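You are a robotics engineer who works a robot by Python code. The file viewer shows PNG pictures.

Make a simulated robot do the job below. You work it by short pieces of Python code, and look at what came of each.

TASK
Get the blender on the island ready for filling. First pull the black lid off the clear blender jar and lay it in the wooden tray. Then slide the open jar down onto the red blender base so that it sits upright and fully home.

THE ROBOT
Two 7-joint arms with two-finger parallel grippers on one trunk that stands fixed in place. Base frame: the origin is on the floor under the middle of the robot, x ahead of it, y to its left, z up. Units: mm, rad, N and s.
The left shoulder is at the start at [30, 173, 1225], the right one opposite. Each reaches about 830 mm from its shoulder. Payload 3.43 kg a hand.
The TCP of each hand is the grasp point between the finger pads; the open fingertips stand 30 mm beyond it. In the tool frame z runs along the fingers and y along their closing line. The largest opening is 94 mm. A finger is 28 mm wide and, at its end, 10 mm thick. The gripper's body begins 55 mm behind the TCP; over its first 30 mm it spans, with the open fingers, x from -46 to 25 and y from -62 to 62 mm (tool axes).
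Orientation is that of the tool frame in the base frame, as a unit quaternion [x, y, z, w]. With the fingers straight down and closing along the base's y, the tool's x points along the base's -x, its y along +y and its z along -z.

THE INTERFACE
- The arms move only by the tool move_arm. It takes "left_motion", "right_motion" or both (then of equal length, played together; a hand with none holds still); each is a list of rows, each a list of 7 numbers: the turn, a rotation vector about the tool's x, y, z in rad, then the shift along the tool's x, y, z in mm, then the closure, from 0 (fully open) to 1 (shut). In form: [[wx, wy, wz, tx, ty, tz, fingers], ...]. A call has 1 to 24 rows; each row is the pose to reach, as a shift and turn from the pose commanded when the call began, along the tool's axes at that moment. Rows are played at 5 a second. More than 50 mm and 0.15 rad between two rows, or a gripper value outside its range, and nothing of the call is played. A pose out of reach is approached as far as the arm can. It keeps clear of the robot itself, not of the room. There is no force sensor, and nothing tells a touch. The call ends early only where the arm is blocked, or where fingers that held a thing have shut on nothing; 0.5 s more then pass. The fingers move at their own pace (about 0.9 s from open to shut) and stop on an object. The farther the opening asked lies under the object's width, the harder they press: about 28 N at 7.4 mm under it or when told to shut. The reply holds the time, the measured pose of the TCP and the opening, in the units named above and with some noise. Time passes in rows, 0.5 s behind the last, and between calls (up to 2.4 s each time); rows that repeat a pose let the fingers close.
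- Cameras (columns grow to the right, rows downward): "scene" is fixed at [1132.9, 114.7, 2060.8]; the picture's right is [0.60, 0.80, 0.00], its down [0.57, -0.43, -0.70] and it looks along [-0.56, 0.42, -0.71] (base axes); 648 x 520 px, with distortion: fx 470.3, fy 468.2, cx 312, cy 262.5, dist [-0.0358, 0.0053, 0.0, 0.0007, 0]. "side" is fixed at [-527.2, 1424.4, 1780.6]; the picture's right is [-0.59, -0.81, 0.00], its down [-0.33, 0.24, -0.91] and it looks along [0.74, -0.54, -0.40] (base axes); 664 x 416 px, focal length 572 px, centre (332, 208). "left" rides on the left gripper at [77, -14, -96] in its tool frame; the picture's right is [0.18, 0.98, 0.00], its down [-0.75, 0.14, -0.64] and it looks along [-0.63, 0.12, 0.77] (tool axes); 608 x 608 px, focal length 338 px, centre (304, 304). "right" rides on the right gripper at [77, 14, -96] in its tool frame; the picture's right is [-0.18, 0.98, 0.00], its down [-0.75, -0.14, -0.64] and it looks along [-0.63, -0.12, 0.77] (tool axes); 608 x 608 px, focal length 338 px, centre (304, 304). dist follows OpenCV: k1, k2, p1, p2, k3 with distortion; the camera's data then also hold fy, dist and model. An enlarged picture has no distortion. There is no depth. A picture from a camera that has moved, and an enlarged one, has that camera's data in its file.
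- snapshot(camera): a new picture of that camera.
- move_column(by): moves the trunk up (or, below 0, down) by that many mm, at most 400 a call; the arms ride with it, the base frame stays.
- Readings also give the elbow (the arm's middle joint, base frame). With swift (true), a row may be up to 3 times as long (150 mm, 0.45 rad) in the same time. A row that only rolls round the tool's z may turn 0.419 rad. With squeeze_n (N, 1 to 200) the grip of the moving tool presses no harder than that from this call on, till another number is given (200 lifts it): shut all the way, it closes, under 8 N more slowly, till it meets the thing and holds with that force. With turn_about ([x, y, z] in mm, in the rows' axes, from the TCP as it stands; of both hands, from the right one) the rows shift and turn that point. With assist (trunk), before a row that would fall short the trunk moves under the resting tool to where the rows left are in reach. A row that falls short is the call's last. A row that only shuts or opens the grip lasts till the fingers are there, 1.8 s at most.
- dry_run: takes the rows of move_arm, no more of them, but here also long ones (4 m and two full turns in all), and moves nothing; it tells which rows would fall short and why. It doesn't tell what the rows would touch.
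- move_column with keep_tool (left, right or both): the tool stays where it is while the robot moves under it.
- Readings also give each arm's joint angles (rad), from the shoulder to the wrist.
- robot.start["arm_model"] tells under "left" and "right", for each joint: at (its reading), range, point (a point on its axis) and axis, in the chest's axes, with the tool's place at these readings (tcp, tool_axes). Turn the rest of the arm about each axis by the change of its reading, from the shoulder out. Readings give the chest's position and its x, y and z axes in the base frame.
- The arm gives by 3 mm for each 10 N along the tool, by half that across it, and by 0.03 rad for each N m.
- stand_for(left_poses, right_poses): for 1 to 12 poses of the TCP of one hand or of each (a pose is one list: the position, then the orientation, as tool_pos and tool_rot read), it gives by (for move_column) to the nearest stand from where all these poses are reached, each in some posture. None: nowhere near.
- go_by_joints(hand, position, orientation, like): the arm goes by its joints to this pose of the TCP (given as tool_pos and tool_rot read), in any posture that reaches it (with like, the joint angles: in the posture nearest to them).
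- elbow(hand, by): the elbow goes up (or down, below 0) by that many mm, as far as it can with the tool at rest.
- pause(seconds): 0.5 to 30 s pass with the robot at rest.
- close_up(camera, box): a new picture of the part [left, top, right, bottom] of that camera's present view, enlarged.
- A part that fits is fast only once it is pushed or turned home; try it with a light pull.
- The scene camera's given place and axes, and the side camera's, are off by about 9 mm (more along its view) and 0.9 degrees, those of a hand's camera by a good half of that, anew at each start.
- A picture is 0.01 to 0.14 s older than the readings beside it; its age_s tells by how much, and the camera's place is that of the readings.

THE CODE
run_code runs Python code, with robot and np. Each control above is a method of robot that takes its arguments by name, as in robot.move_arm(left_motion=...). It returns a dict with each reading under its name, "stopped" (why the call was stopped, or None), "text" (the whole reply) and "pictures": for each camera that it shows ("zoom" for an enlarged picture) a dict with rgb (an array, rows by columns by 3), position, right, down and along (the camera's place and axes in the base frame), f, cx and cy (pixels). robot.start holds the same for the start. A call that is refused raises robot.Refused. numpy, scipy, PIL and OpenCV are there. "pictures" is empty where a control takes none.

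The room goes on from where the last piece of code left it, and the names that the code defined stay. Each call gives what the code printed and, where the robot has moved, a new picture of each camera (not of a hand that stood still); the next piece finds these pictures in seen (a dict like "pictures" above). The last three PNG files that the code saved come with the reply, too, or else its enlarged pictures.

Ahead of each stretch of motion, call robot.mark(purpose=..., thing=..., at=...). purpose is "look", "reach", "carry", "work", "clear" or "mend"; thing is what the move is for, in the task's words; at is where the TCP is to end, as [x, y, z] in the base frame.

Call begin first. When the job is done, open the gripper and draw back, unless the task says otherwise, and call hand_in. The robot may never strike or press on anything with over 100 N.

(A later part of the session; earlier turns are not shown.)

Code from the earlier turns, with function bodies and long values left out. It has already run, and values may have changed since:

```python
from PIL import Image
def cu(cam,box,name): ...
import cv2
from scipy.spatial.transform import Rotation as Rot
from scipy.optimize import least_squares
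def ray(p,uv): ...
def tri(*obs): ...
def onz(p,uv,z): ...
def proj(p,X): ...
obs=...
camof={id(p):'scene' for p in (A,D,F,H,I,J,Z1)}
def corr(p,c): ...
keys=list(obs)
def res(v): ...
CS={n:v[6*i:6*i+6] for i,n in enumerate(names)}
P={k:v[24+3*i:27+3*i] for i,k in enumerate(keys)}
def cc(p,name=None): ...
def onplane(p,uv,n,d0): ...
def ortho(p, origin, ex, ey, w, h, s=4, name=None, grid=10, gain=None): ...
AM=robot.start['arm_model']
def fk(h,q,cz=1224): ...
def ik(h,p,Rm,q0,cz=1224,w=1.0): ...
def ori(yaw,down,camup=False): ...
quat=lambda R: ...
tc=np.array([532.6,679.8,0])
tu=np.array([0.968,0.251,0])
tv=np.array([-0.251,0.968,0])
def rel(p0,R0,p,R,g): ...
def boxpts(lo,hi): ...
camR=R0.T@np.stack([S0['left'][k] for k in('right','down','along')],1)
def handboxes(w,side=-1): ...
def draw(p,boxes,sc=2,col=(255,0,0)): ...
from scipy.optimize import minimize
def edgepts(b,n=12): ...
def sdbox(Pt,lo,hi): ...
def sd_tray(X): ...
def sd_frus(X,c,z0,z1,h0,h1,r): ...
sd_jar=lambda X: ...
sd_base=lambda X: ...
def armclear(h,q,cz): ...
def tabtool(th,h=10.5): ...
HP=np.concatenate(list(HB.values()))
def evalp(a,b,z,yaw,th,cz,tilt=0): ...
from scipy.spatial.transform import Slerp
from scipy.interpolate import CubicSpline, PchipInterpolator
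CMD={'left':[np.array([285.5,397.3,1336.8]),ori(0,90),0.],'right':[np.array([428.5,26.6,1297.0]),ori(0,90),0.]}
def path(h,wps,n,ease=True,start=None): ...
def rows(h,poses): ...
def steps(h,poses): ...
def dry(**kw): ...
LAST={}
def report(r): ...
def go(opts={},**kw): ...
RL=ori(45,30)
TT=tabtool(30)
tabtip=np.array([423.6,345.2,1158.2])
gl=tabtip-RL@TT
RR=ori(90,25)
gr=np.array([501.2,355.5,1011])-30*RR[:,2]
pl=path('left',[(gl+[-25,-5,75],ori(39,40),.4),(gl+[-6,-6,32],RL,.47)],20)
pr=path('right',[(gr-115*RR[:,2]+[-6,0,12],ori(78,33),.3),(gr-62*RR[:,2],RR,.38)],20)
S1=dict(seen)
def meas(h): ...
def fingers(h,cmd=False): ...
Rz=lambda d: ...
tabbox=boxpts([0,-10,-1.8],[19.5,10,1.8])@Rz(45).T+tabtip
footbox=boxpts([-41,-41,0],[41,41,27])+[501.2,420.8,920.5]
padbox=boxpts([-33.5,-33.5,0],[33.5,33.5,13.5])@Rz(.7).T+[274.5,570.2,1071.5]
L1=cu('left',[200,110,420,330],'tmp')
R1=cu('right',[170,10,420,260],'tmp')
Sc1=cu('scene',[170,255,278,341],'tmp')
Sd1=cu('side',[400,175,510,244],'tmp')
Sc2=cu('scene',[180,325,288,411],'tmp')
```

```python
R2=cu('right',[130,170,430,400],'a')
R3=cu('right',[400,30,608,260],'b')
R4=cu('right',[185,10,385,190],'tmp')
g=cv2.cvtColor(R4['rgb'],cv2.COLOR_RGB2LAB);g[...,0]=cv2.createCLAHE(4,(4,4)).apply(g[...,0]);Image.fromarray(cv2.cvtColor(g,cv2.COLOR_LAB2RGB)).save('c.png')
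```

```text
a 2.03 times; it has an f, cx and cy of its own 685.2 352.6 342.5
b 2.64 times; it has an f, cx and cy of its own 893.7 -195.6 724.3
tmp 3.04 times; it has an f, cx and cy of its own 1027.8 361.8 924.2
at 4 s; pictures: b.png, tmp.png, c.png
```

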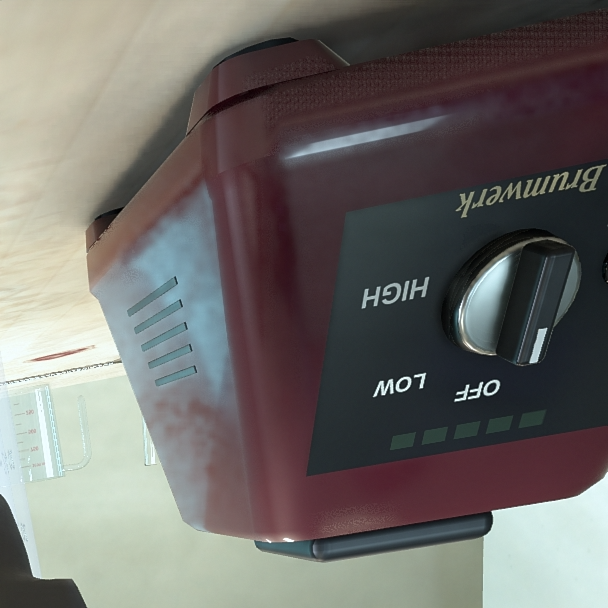

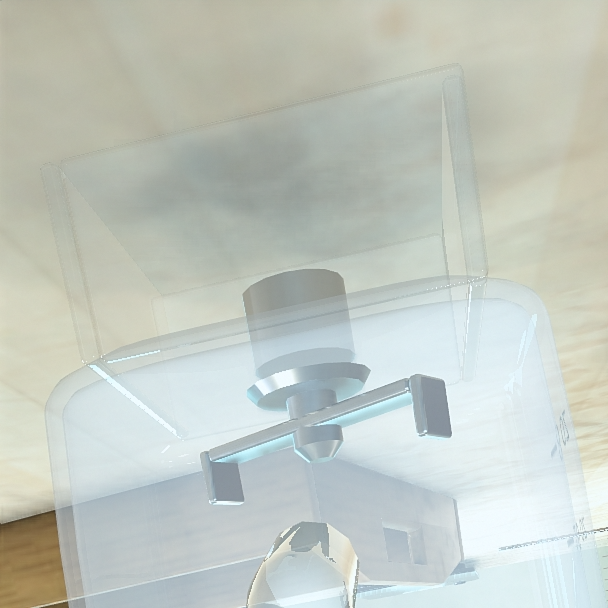

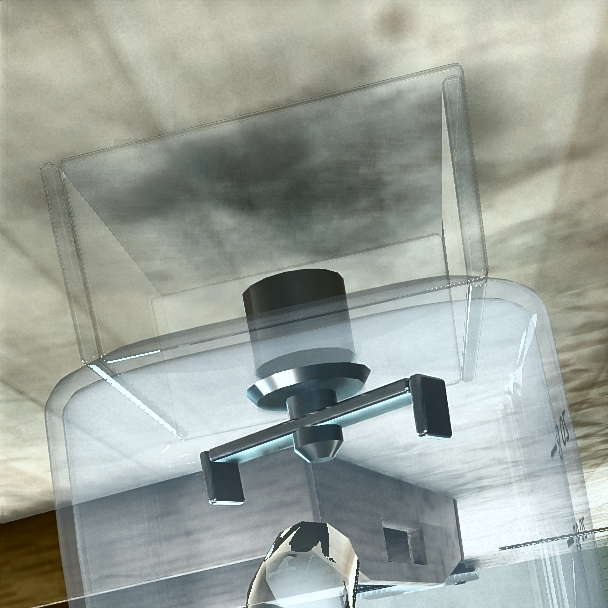

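```python
def toolcam(h):
    cR=camR.copy()
    if h=='right': cR=np.diag([1,-1,1])@cR@np.diag([-1,1,1])
    return dict(position=np.array([76.6,14.2 if h=='right' else -14.2,-95.7]),right=cR[:,0],down=cR[:,1],along=cR[:,2],f=338.1,cx=304.,cy=304.)
scr={'left':[(84,394.5),(190,405.5),(416,429),(499,438.5)],'right':[(27.5,453.5),(116,444.5),(356,419.5),(467.5,408)]}
wr=[(R4,(40,166),[542.2,379.8,920.5]),(R4,(463,61),[460.2,379.8,920.5]),(R4,(321,460),P['hub']),(S1['right'],(72,226),P['t+-']),(S1['right'],(67,204),P['t+-']-[0,0,43])]
wl=[(p,uv,P[k]) for k in keys for p,uv in obs[k] if camof[id(p)]=='left']+[(S1['left'],(440,53.5),P['tb--']),(S1['left'],(529,161),P['t-+']),(L1,(273,253),P['w--']),(L1,(502,331),P['w-+'])]
def res2(v):
    cl,cr=v[:6],v[6:12];x,y1,y2,z=v[12:];r=[]
    for h,c,w in(('left',cl,wl),('right',cr,wr)):
        r+=list(c[:3]/.006)+list(c[3:]/4)
        r+=list(((proj(corr(toolcam(h),c),np.array([[x,y,z] for y in(-y2,-y1,y1,y2)]))-scr[h])/1.).ravel())
        for p,uv,X in w: r+=list((proj(corr(p,c),X)-uv)/(p['f']/338*1.2))
    return np.array(r)
s=least_squares(res2,np.concatenate([CS['left'],np.zeros(6),[20,20,37,-63]]),x_scale='jac')
print(np.degrees(s.x[:3]),s.x[3:6],np.degrees(s.x[6:9]),s.x[9:12],s.x[12:]);print(s.fun)
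CS['left'],CS['right']=s.x[:6],s.x[6:12]
for u in (1063,1172): print('handle edge',onplane(cc(R1,'right'),((u-760)/1.25,665/1.25),[0,1,0],319))
Image.fromarray(np.hstack([draw(cc(L1,'left'),fingers('left')+[tabbox],1.25),draw(cc(R2,'right'),fingers('right')+[footbox],1.25)])).save('a.png')
Image.fromarray(np.hstack([draw(cc(R3,'right'),[padbox],1.25),draw(cc(R4,'right'),[footbox],1.25)])).save('b.png')
```

```text
[-0.27  0.42 -0.45] [ 2.93 -1.45 -2.71] [-0.15  0.13  0.09] [ 8.3  -2.07  2.28] [ 23.76  21.63  39.51 -62.2 ]
[-0.77  1.21 -1.32  0.73 -0.36 -0.68  0.51 -0.42  0.11 -0.08  0.03  0.66 -0.04  0.06  0.29  0.43  0.39  0.84 -0.39  0.38  0.08  0.11  0.01  0.69
  0.23  0.37  0.69  0.48  0.8   0.98  0.83  0.79  1.22  0.69 -0.64 -1.52 -1.86 -1.13 -2.03 -1.45 -1.29 -0.79 -0.43  0.38  0.27  2.07 -0.52  0.57
  0.13 -0.36 -0.26 -0.33 -0.16  0.22  0.61  0.29 -0.25  0.83 -0.55  1.45 -0.57 -2.32  1.37  0.05 -0.79 -0.51]
handle edge [ 508.57  319.   1023.89]
handle edge [ 491.6   319.   1026.74]
at 4 s; pictures: a.png, b.png
```

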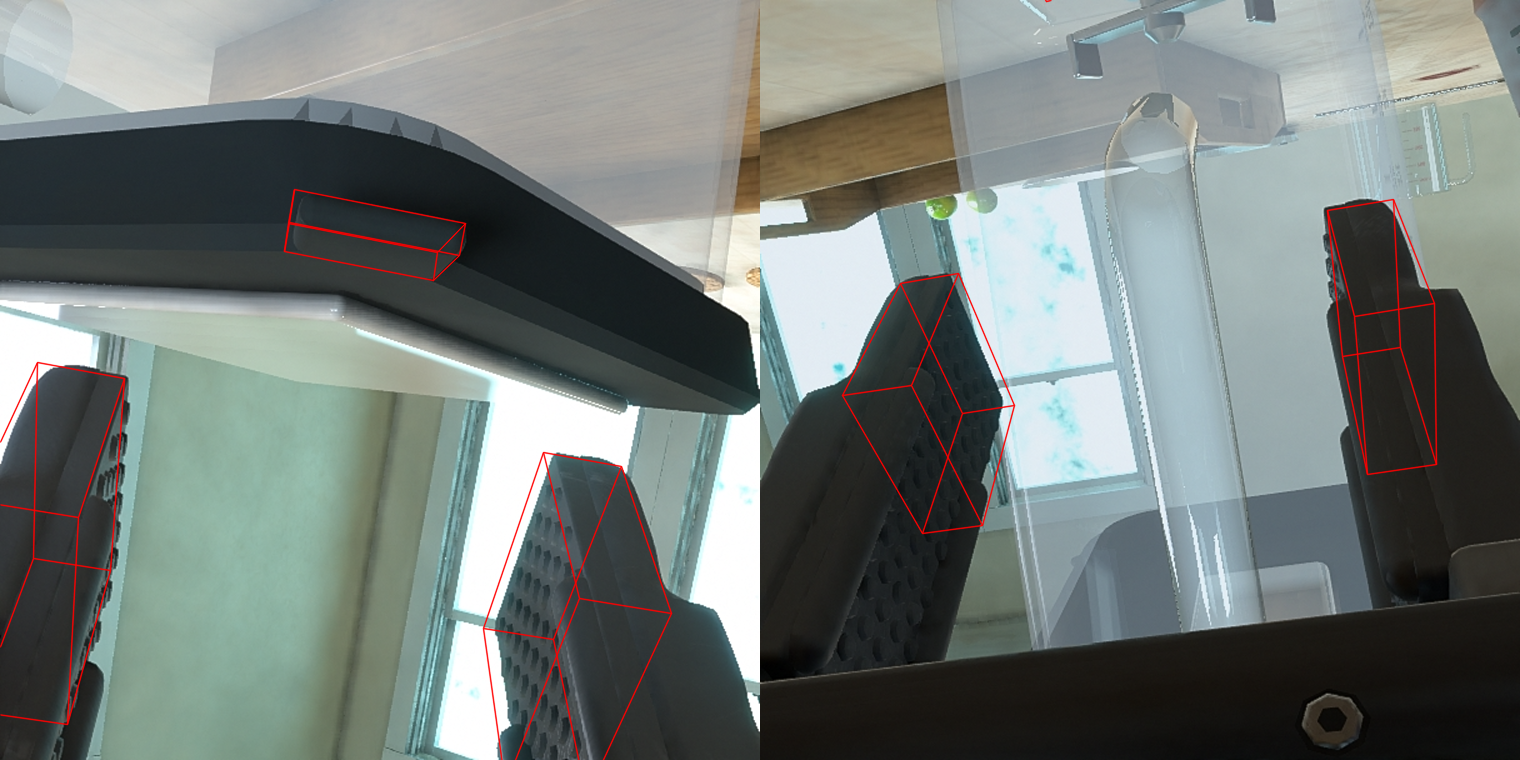

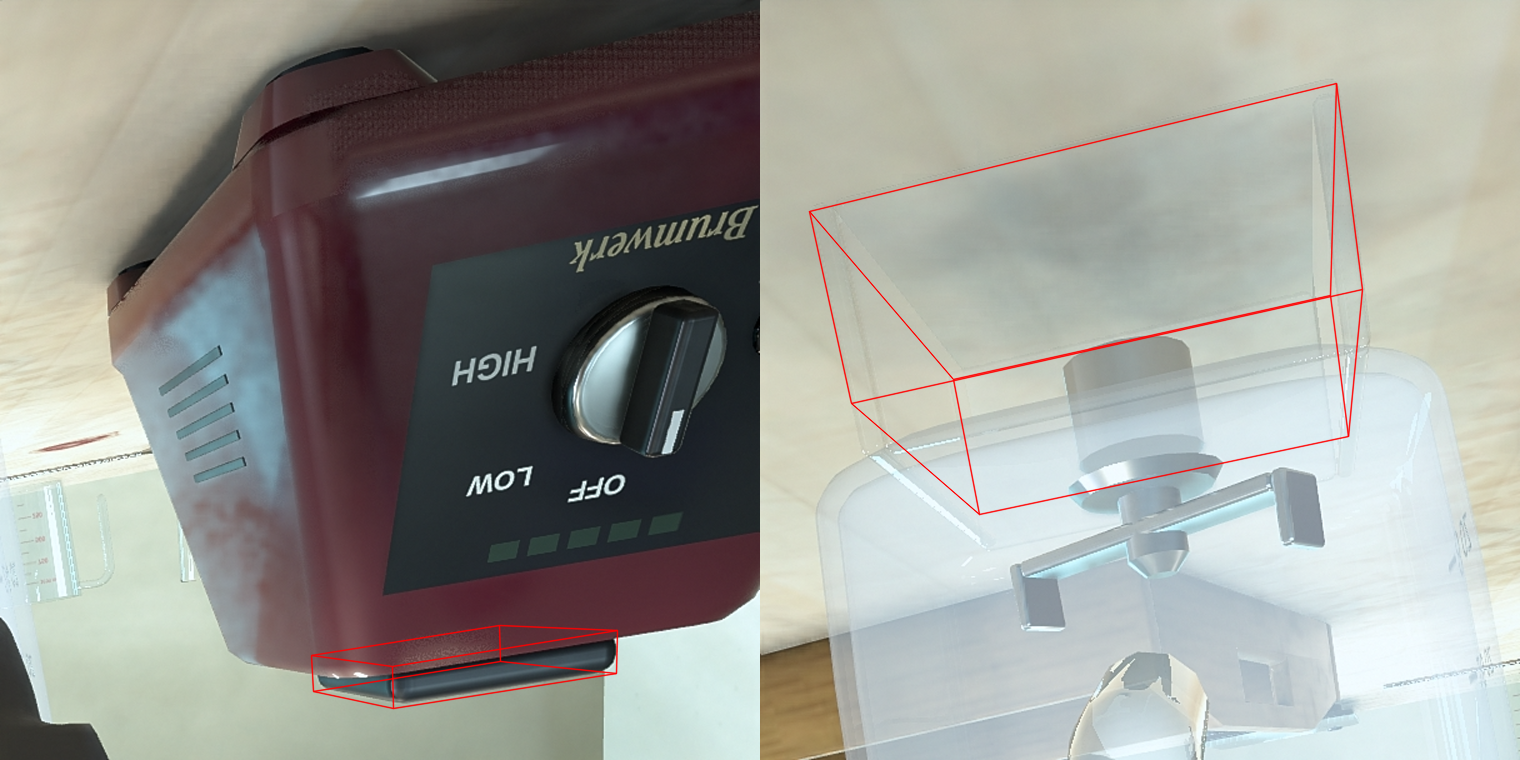

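```python
gr[0]=500.8
gl2=gl+[-0.5,0.0,-0.2]
pr=path('right',[(gr,RR,.42)],6);pl=path('left',[(gl2,RL,.55)],6)
pr+=[(gr,RR,1.)];pl+=[(gl2,RL,1.)]
robot.mark(purpose='reach',thing='handle of the clear blender jar (right hand) and tab of the black lid (left hand)',at=[float(x) for x in gl2])
r=go(left=pl,right=pr)
L2=cu('left',[200,150,420,370],'tmp');R5=cu('right',[120,0,470,350],'tmp');Sc3=cu('scene',[185,280,310,390],'tmp');Sd2=cu('side',[370,175,480,244],'tmp')
Image.fromarray(np.hstack([L2['rgb'],draw(cc(R5,'right'),[footbox],1)])).save('a.png')
Image.fromarray(draw(cc(Sc3,'scene'),[footbox],1.5)).save('b.png')
Image.fromarray(draw(cc(Sd2,'side'),[tabbox],1.5)).save('c.png')
```

```text
stopped None t 7.2 chest [-0.2, 0.3, 1223.9]
left [ 416.9  337.8 1175.1] err [-0.05 -1.25  0.48] rot err deg [ 0.27 -0.12 -0.23] w 19.7 q [ 0.72  0.23  0.7   2.48 -2.16  1.13  2.39] elbow [122.4, 326.1, 1496.1]
right [ 500.8  328.7 1024.7] err [0.   0.39 1.02] rot err deg [-0.07  0.11 -0.02] w 22.1 q [-0.06  1.74  1.06  1.   -0.58  0.48 -1.16] elbow [342.6, -105.1, 1173.2]
tmp 2.76 times; it has an f, cx and cy of its own 934.4 287.4 425.6
tmp 1.74 times; it has an f, cx and cy of its own 587.3 319.6 528.1
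tmp 4.67 times; it has an f, cx and cy of its own 2198.3 627.2 -82.2
tmp 6.03 times; it has an f, cx and cy of its own 3445.4 -228.7 199.0
at 7 s; pictures: scene, right, left, side, a.png, b.png, c.png
```

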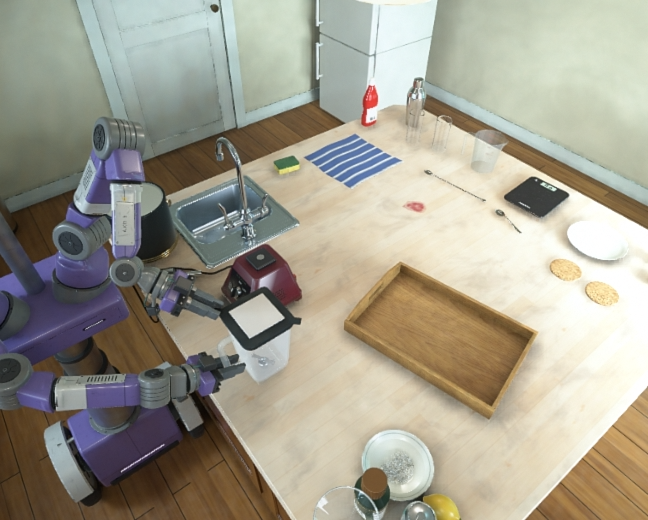

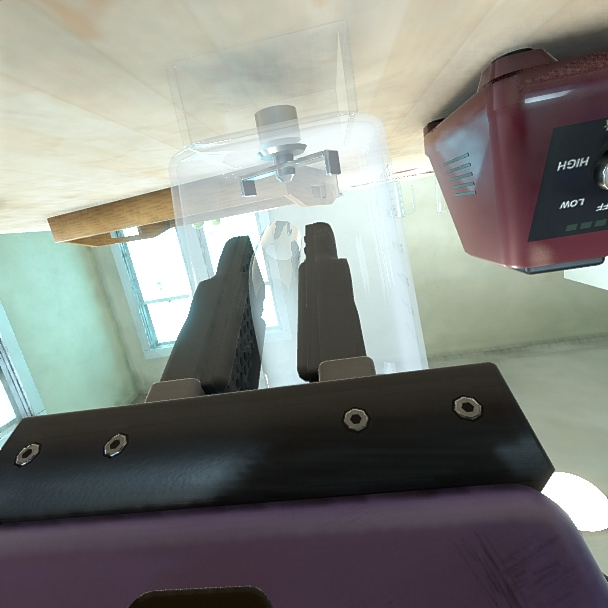

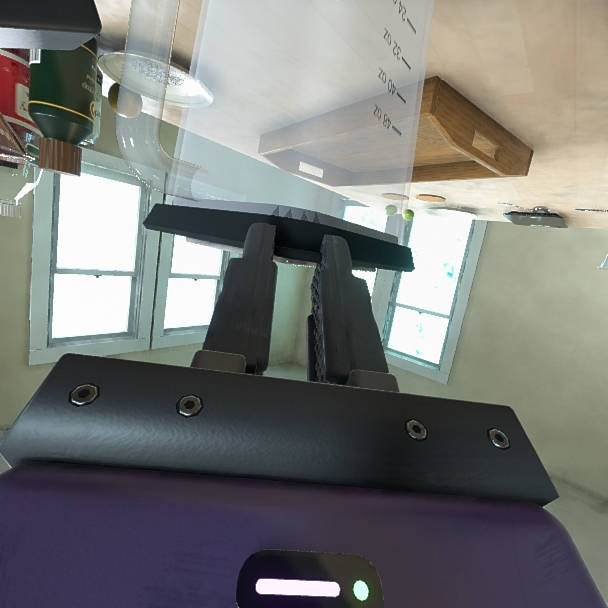

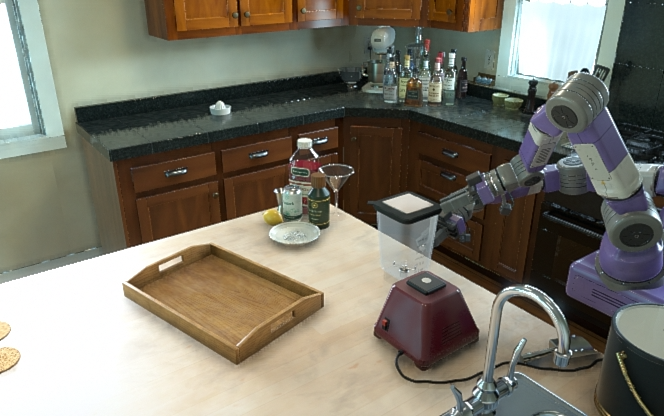

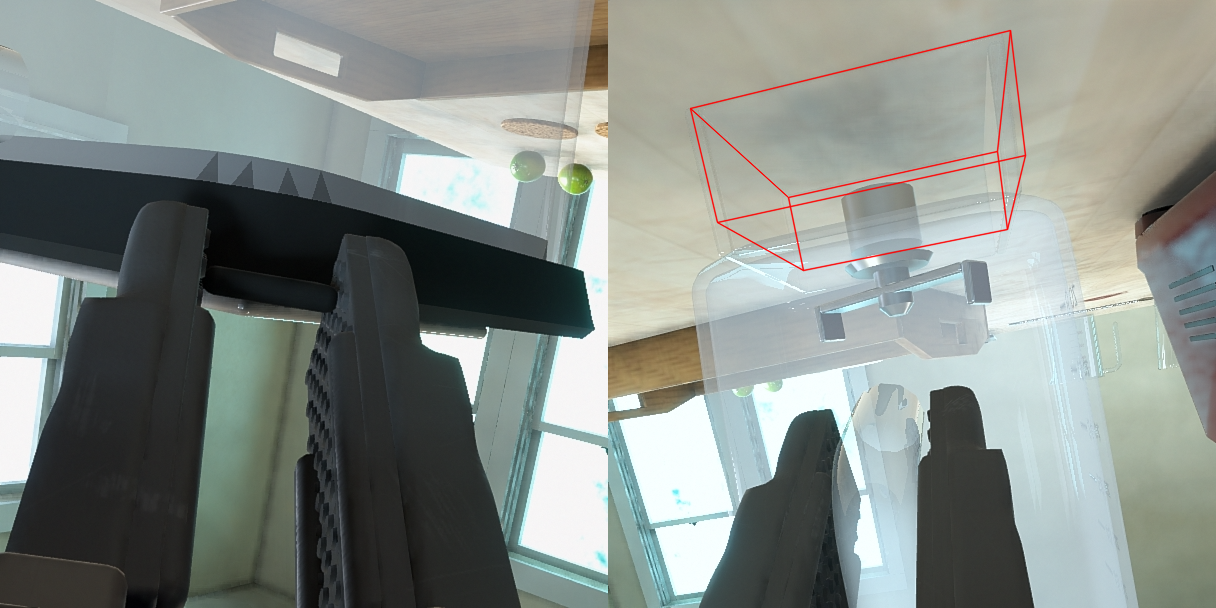

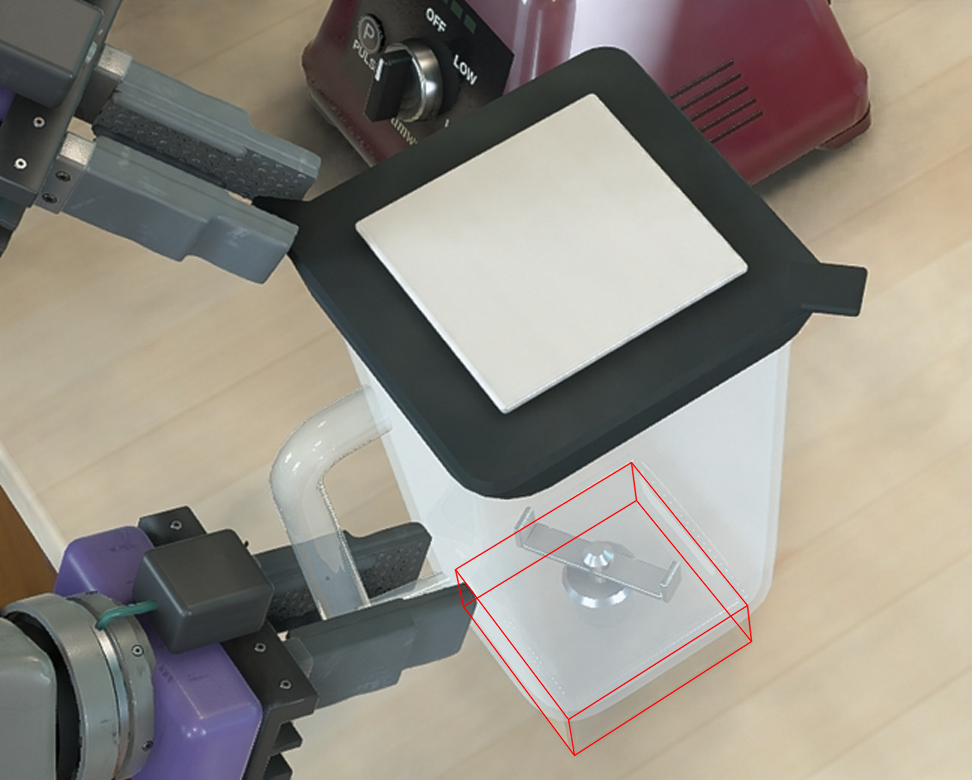

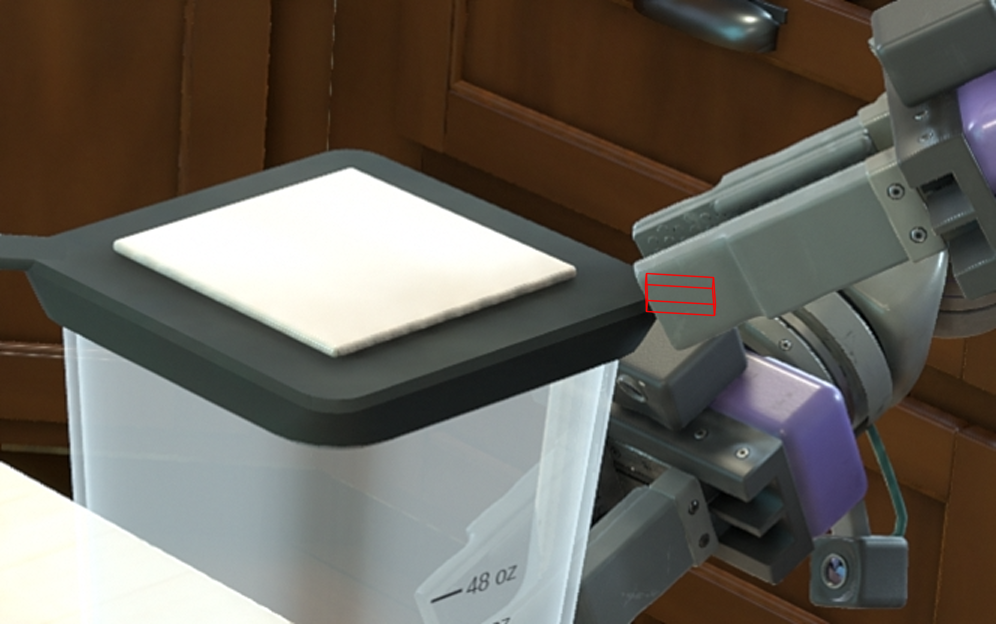

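```python
t=gl2+[0,0,28]
robot.mark(purpose='work',thing='black lid',at=[float(x) for x in t])
r=go(left=path('left',[(t,RL,1.)],8))
L3=cu('left',[130,100,430,400],'tmp');R6=cu('right',[120,0,470,350],'tmp');Sc4=cu('scene',[185,270,310,390],'tmp');Sd3=cu('side',[360,170,470,239],'tmp')
Image.fromarray(np.hstack([L3['rgb'],draw(cc(R6,'right'),[footbox],1)])).save('a.png')
Image.fromarray(draw(cc(Sc4,'scene'),[footbox],1.5)).save('b.png')
Image.fromarray(draw(cc(Sd3,'side'),[tabbox],1.5)).save('c.png')
```

```text
stopped None t 9.0 chest [-0.2, 0.5, 1223.9]
left [ 418.2  337.7 1202.3] err [ 1.25 -1.35 -0.32] rot err deg [0.08 0.3  0.06] w 19.6 q [ 0.71  0.13  0.71  2.45 -2.05  1.04  2.3 ] elbow [96.3, 309.9, 1511.5]
right [ 500.9  328.7 1024.7] err [0.1  0.39 1.02] rot err deg [-0.    0.18  0.02] w 22.1 q [-0.05  1.74  1.06  1.   -0.58  0.48 -1.16] elbow [342.6, -105.1, 1173.2]
tmp 2.03 times; it has an f, cx and cy of its own 685.2 352.6 413.4
tmp 1.74 times; it has an f, cx and cy of its own 587.3 319.6 528.1
tmp 4.29 times; it has an f, cx and cy of its own 2015.7 602.0 -32.2
tmp 6.03 times; it has an f, cx and cy of its own 3445.4 -168.4 229.1
at 9 s; pictures: scene, left, side, a.png, b.png, c.png
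```

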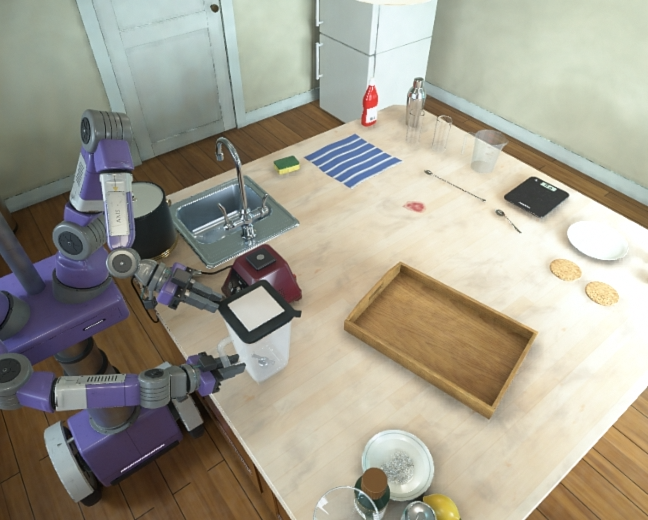

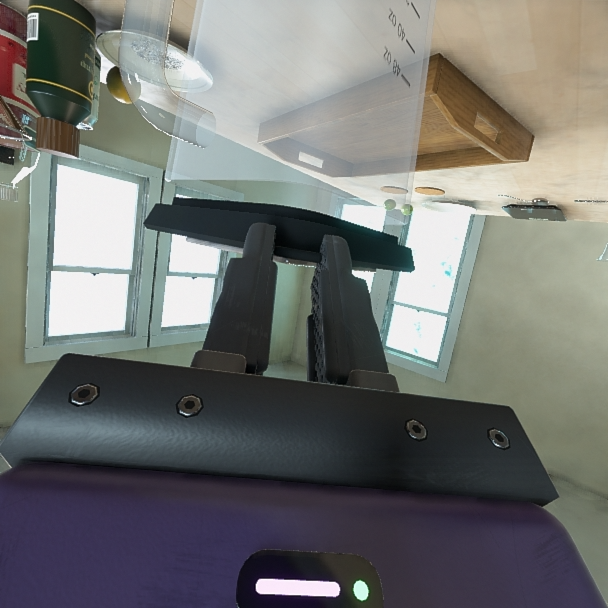

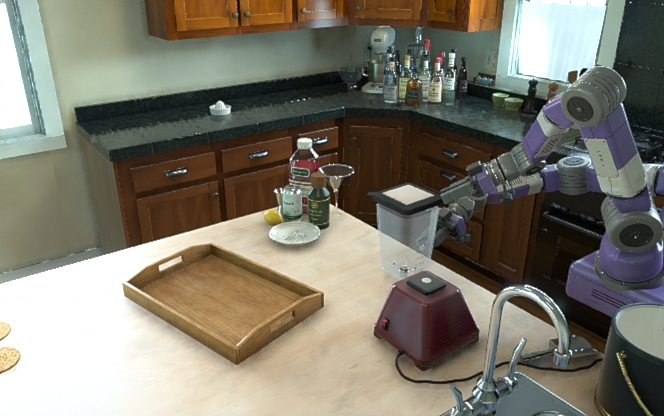

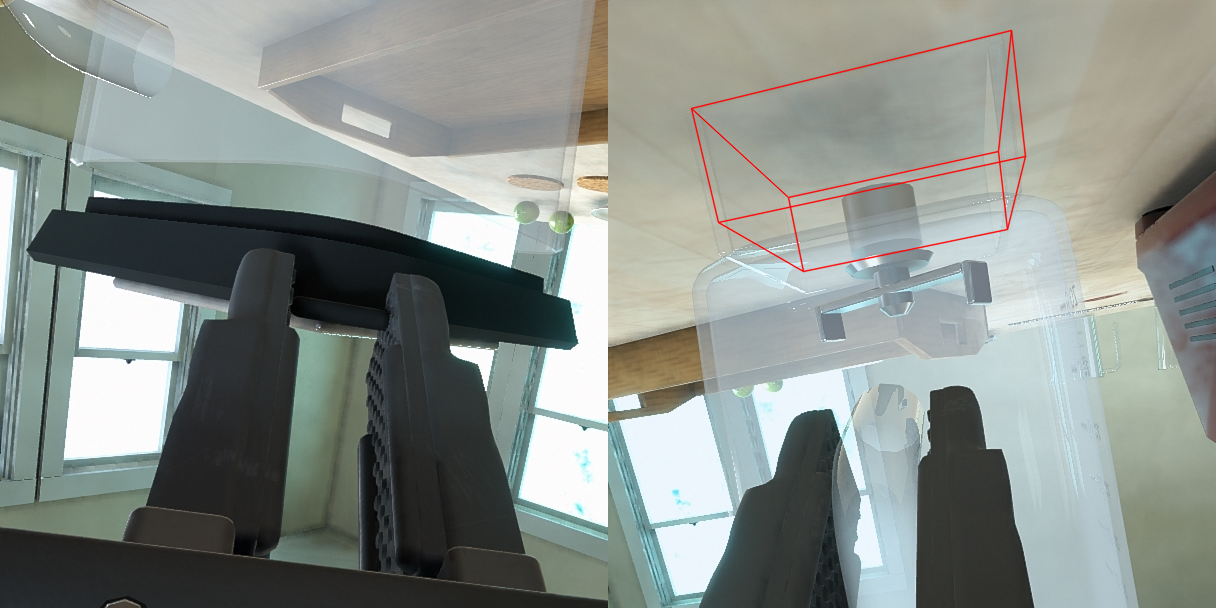

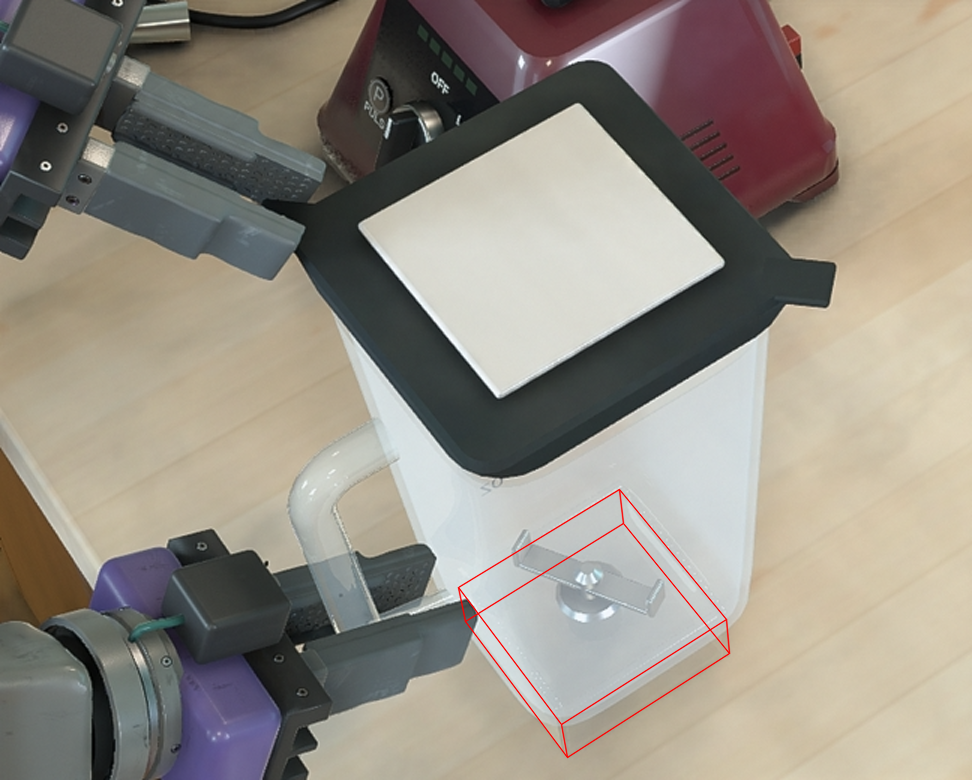

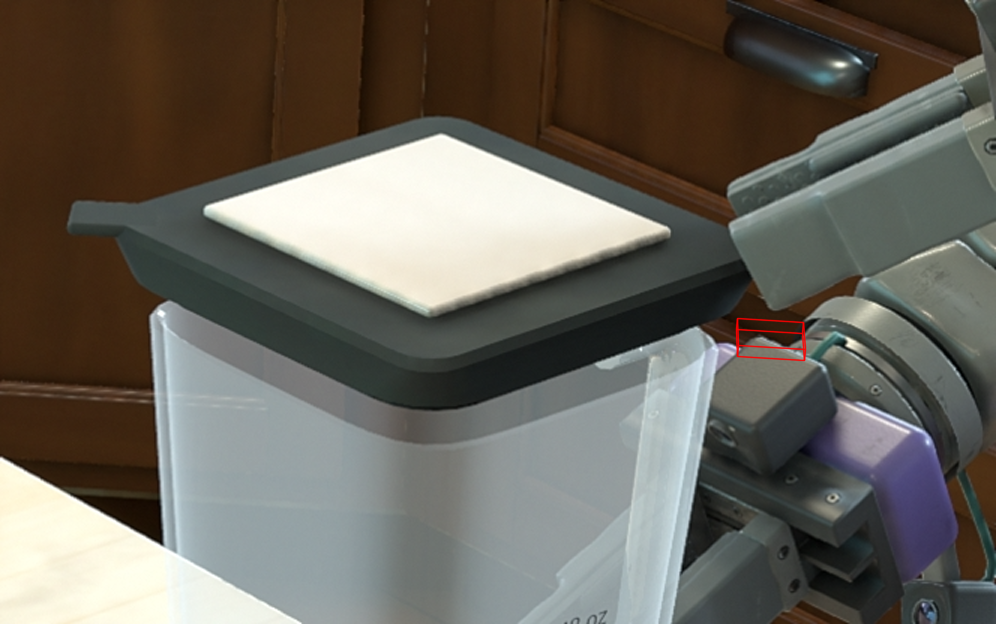

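```python
lidw=boxpts([-69,-69,-23],[69,69,4])+[501.2,420.8,1160]
lidT=(lidw-gl2)@RL
for tilt in (2,3,4):
    def cons(x):
        e=evalp(*x,30,1224,tilt)[0]
        return [e['tray']-2.5,e['cam']-6,620.5-e['reach'],e['lid']-15,e['jar']-17,e['base']-15]
    s=minimize(lambda x:x[2],[55,45,960,52],constraints={'type':'ineq','fun':cons},method='COBYLA',options={'rhobeg':5,'maxiter':800})
    e,tcp,Rr=evalp(*s.x,30,1224,tilt)
    print(tilt,s.x,{k:round(float(v),1) for k,v in e.items()},tcp,'lid bottom',np.sort((lidT@Rr.T+tcp)[:,2])[:4])
e,tf,Rf=evalp(58.5,43,961,54,30,1224,3);print(e,tf)
pre=tf+[-6,-7,28]
pl=path('left',[(np.array([440,400,1232]),ori(48,30),1.),(np.array([505,590,1205]),ori(56,31),1.),(np.array([553,695,1090]),ori(55,32.5),1.),(pre,Rf,1.)],22)
dry(left=pl);dry(left=pl+[(tf,Rf,1.)])
def checkpath(h,pl,load=None):
    q=np.array(LAST[h+'_joint angles'])
    for i,(p,R,g) in enumerate(pl):
        q,e=ik(h,p,R,q,LAST['chest position'][2]);X=HP@R.T+p
        out=[sd_jar(X).min(),sd_base(X).min(),sd_tray(X).min()]
        if load is not None:
            Y=edgepts(load)@R.T+p;out+=[sd_jar(Y).min(),sd_base(Y).min(),sd_tray(Y).min()]
        print(i,p.round(0),q,round(e,1),np.array(armclear(h,q,LAST['chest position'][2])).round(0),np.array(out).round(0))
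checkpath('left',pl,lidT)
```

```text
2 [ 57.61  44.43 960.54  51.63] {'tray': 2.5, 'cam': 30.7, 'reach': 620.5, 'lid': 24.9, 'jar': 25.2, 'base': 16.4} [572.18 730.91 977.46] lid bottom [932.35 935.76 935.76 939.16]
3 [ 57.64  41.07 961.18  51.7 ] {'tray': 2.5, 'cam': 34.1, 'reach': 620.3, 'lid': 21.7, 'jar': 22.5, 'base': 19.8} [573.24 727.89 978.24] lid bottom [929.42 934.53 934.53 939.63]
4 [ 56.05  40.78 960.92  51.68] {'tray': 2.5, 'cam': 36.5, 'reach': 620.3, 'lid': 21.4, 'jar': 22.9, 'base': 21.1} [571.96 727.45 978.11] lid bottom [925.58 932.39 932.39 939.19]
{'tray': np.float64(2.449030479435993), 'cam': np.float64(33.881902369008685), 'reach': np.float64(623.0774080545987), 'lid': np.float64(29.391359575025625), 'jar': np.float64(17.427547393297502), 'base': np.float64(22.67461994527754)} [573.84 729.78 978.06]
left step (np.float64(35.0), np.float64(0.022))
every row is in reach
left step (np.float64(35.0), np.float64(0.022))
every row is in reach
0 [ 418.  341. 1204.] [ 0.72  0.12  0.71  2.45 -2.06  1.03  2.3 ] 0.0 [109. 243.] [ 22. 188. 393.  10. 135. 276.]
1 [ 421.  349. 1209.] [ 0.73  0.11  0.7   2.43 -2.05  1.    2.28] 0.0 [107. 241.] [ 25. 187. 389.  15. 138. 274.]
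2 [ 425.  361. 1217.] [ 0.75  0.09  0.69  2.39 -2.03  0.96  2.24] 0.0 [105. 239.] [ 33. 186. 383.  23. 144. 272.]
3 [ 432.  378. 1227.] [ 0.77  0.08  0.67  2.34 -2.02  0.91  2.19] 0.0 [103. 235.] [ 43. 185. 375.  32. 152. 269.]
4 [ 440.  401. 1232.] [ 0.79  0.09  0.65  2.27 -2.01  0.87  2.14] 0.0 [ 98. 227.] [ 48. 181. 360.  37. 160. 261.]
5 [ 450.  430. 1231.] [ 0.83  0.13  0.62  2.2  -2.03  0.84  2.1 ] 0.0 [ 91. 213.] [ 47. 175. 337.  36. 163. 247.]
6 [ 461.  461. 1229.] [ 0.85  0.17  0.59  2.11 -2.04  0.8   2.06] 0.0 [ 85. 200.] [ 45. 172. 313.  34. 166. 234.]
7 [ 471.  493. 1225.] [ 0.88  0.23  0.56  2.01 -2.04  0.77  2.01] 0.0 [ 80. 189.] [ 41. 172. 290.  36. 171. 224.]
8 [ 482.  525. 1220.] [ 0.89  0.29  0.53  1.91 -2.04  0.74  1.96] 0.0 [ 74. 180.] [ 40. 166. 268.  57. 176. 216.]
9 [ 492.  554. 1214.] [ 0.9   0.35  0.51  1.8  -2.02  0.71  1.9 ] 0.0 [ 68. 174.] [ 31. 155. 248.  83. 183. 203.]
10 [ 502.  582. 1207.] [ 0.91  0.42  0.49  1.69 -2.    0.7   1.84] 0.0 [ 64. 172.] [ 23. 148. 230. 109. 190. 188.]
11 [ 512.  606. 1198.] [ 0.91  0.49  0.48  1.59 -1.98  0.67  1.78] 0.0 [ 64. 170.] [ 13. 141. 213. 133. 198. 175.]
12 [ 522.  630. 1180.] [ 0.92  0.57  0.46  1.48 -1.98  0.63  1.73] 0.0 [ 61. 163.] [  8. 134. 191. 157. 204. 156.]
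13 [ 532.  652. 1157.] [ 0.92  0.66  0.45  1.37 -1.98  0.59  1.69] 0.0 [ 53. 152.] [ 29. 129. 165. 180. 212. 132.]
14 [ 542.  672. 1130.] [ 0.92  0.76  0.43  1.25 -1.98  0.55  1.65] 0.0 [ 41. 138.] [ 52. 129. 134. 202. 221. 107.]
15 [ 550.  689. 1102.] [ 0.92  0.86  0.42  1.12 -1.97  0.51  1.6 ] 0.0 [ 30. 124.] [ 71. 130. 102. 222. 229.  83.]
16 [ 556.  702. 1076.] [ 0.91  0.95  0.41  1.01 -1.95  0.47  1.55] 0.0 [ 28. 110.] [ 86. 129.  74. 237. 229.  64.]
17 [ 561.  711. 1052.] [ 0.91  1.03  0.41  0.9  -1.93  0.44  1.5 ] 0.0 [31. 94.] [ 97. 128.  52. 248. 226.  46.]
18 [ 564.  717. 1032.] [ 0.9   1.1   0.4   0.81 -1.91  0.42  1.44] 0.0 [30. 79.] [105. 125.  37. 256. 223.  29.]
19 [ 566.  720. 1018.] [ 0.9   1.16  0.41  0.74 -1.88  0.4   1.4 ] 0.0 [30. 68.] [110. 122.  29. 261. 220.  20.]
20 [ 567.  722. 1009.] [ 0.9   1.19  0.41  0.69 -1.86  0.39  1.36] 0.0 [30. 61.] [112. 120.  23. 264. 218.  19.]
21 [ 568.  723. 1006.] [ 0.9   1.21  0.41  0.67 -1.85  0.38  1.35] 0.0 [30. 58.] [113. 119.  20. 265. 218.  19.]
at 9 s; pictures: scene, side
```

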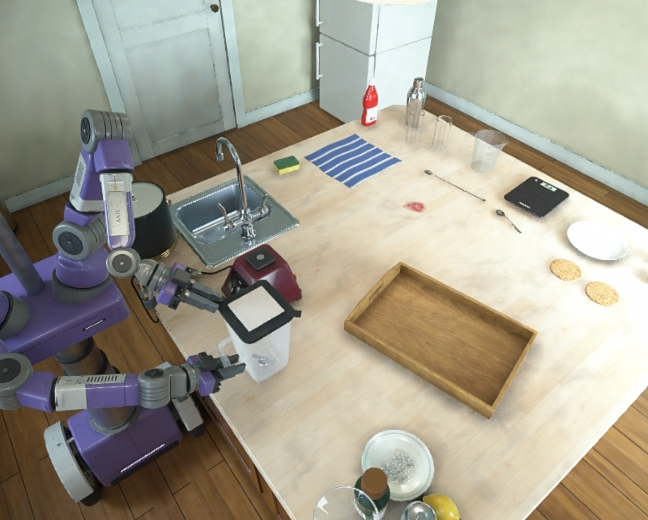

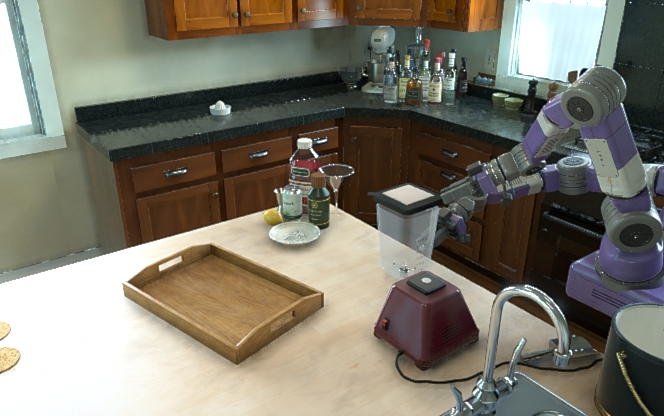

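```python
e,tf,Rf=evalp(57.6,42.5,961,52.5,30,1224,2.6);print(e,tf)
pre=tf+[-4,-5,22]
pl=path('left',[(np.array([436,400,1232]),ori(47,30),1.),(np.array([492,600,1215]),ori(52,31),1.),(np.array([550,700,1095]),ori(52.5,32),1.),(pre,Rf,1.)],22)
dry(left=pl+[(tf,Rf,1.)])
q=np.array(LAST['left_joint angles']);mn=[]
for p,R,g in pl:
    q,e=ik('left',p,R,q);X=HP@R.T+p;mn.append([*armclear('left',q,1224),sd_jar(X).min(),sd_tray(X).min(),sd_tray(edgepts(lidT)@R.T+p).min()])
mn=np.min(mn,0);print(mn)
if mn.min()>12:
    robot.mark(purpose='carry',thing='black lid',at=[float(x) for x in tf])
    r=go(left=pl)
```

```text
{'tray': np.float64(2.2105020754044844), 'cam': np.float64(32.80983504270864), 'reach': np.float64(620.7063513795981), 'lid': np.float64(25.1358740880059), 'jar': np.float64(21.476377693143476), 'base': np.float64(19.67937637064162)} [572.86 729.1  978.  ]
left step (np.float64(37.1), np.float64(0.014))
every row is in reach
[33.47 52.4  22.39 15.8  16.32]
stopped None t 14.5 chest [0.2, 0.7, 1226.4]
left [ 569.3  724.6 1002.6] err [0.44 0.5  2.6 ] rot err deg [0.17 0.12 0.27] w 19.6 q [ 0.89  1.22  0.37  0.64 -1.82  0.34  1.33] elbow [240.9, 421.9, 1219.5]
right [ 501.   328.6 1024.7] err [0.2  0.29 1.02] rot err deg [-0.11  0.16 -0.09] w 22.1 q [-0.05  1.74  1.06  1.   -0.58  0.48 -1.16] elbow [342.6, -105.1, 1173.2]
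at 15 s; pictures: scene, left, side
```

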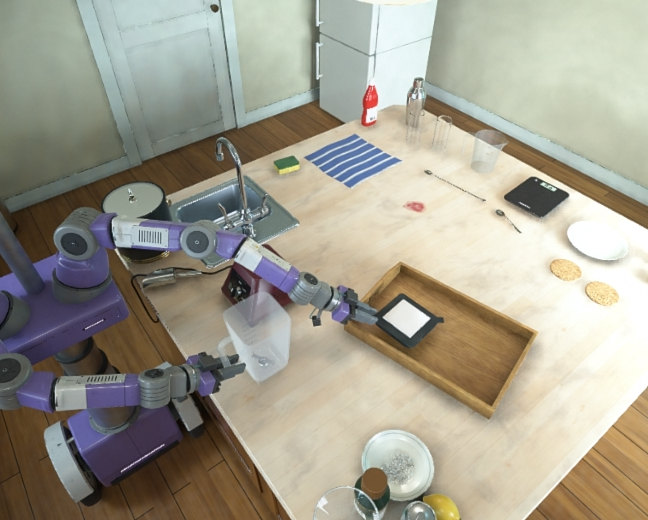

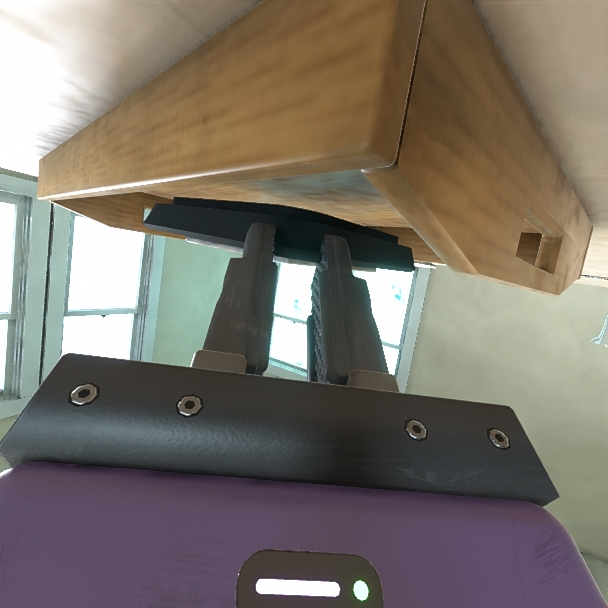

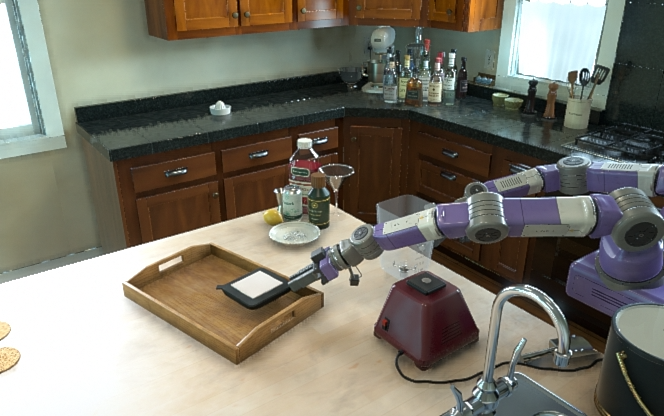

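```python
S2=dict(seen)
p,Rm=meas('left')
whiteT=(boxpts([-48.4,-48.4,0],[48.4,48.4,4])+[501.2,420.8,1160]-np.array([417.2,338.0,1175.0]))@RL
TM=np.stack([tu,tv,[0,0,1]],1)
walls=[boxpts([0,0,920.5],[458,10,964])@TM.T+tc,boxpts([0,70,920.5],[10,238,983])@TM.T+tc]
Sc5=cu('scene',[320,270,450,370],'tmp');Sd4=cu('side',[210,240,350,325],'tmp');R7=cu('right',[120,0,470,350],'tmp')
Image.fromarray(np.hstack([draw(cc(S2['left'],'left'),walls+fingers('left'),1.25),draw(cc(R7,'right'),[footbox],1.25)])).save('a.png')
Image.fromarray(draw(cc(Sc5,'scene'),[whiteT@Rm.T+p]+fingers('left'),1.5)).save('b.png')
Image.fromarray(draw(cc(Sd4,'side'),[whiteT@Rm.T+p]+fingers('left'),1.5)).save('c.png')
print(robot.snapshot(camera='side')['text'])
dry(left=path('left',[(tf,Rf,1.)],5))
dry(left=path('left',[(tf+[2,3,-3],Rf,1.)],5))
dry(left=path('left',[(tf+[5,7,-6],Rf,1.)],5))
dry(left=path('left',[(tf+[9,12,-9],ori(52.5,30.3),1.)],5))
```

```text
tmp 4.96 times; it has an f, cx and cy of its own 2334.3 -39.9 -28.2
tmp 4.74 times; it has an f, cx and cy of its own 2710.4 578.6 -145.3
tmp 1.74 times; it has an f, cx and cy of its own 587.3 319.6 528.1
taken
left step (np.float64(6.1), np.float64(0.0))
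every row is in reach
left step (np.float64(7.2), np.float64(0.0))
every row is in reach
left step (np.float64(8.5), np.float64(0.0))
left hand would fall short: row 4, 5 (row 4: the arm is stretched; short by 7.0 mm and 0.0 rad; the last pose is in reach with the trunk moved by -50.0 mm; with assist the robot looks for a place from which the rows are in reach)
left step (np.float64(10.0), np.float64(0.011))
left hand would fall short: row 4, 5 (row 4: the arm is stretched; short by 11.0 mm and 0.017 rad; the last pose is in reach with the trunk moved by -50.0 mm; with assist the robot looks for a place from which the rows are in reach)
at 15 s; pictures: scene, side, a.png, b.png, c.png
```

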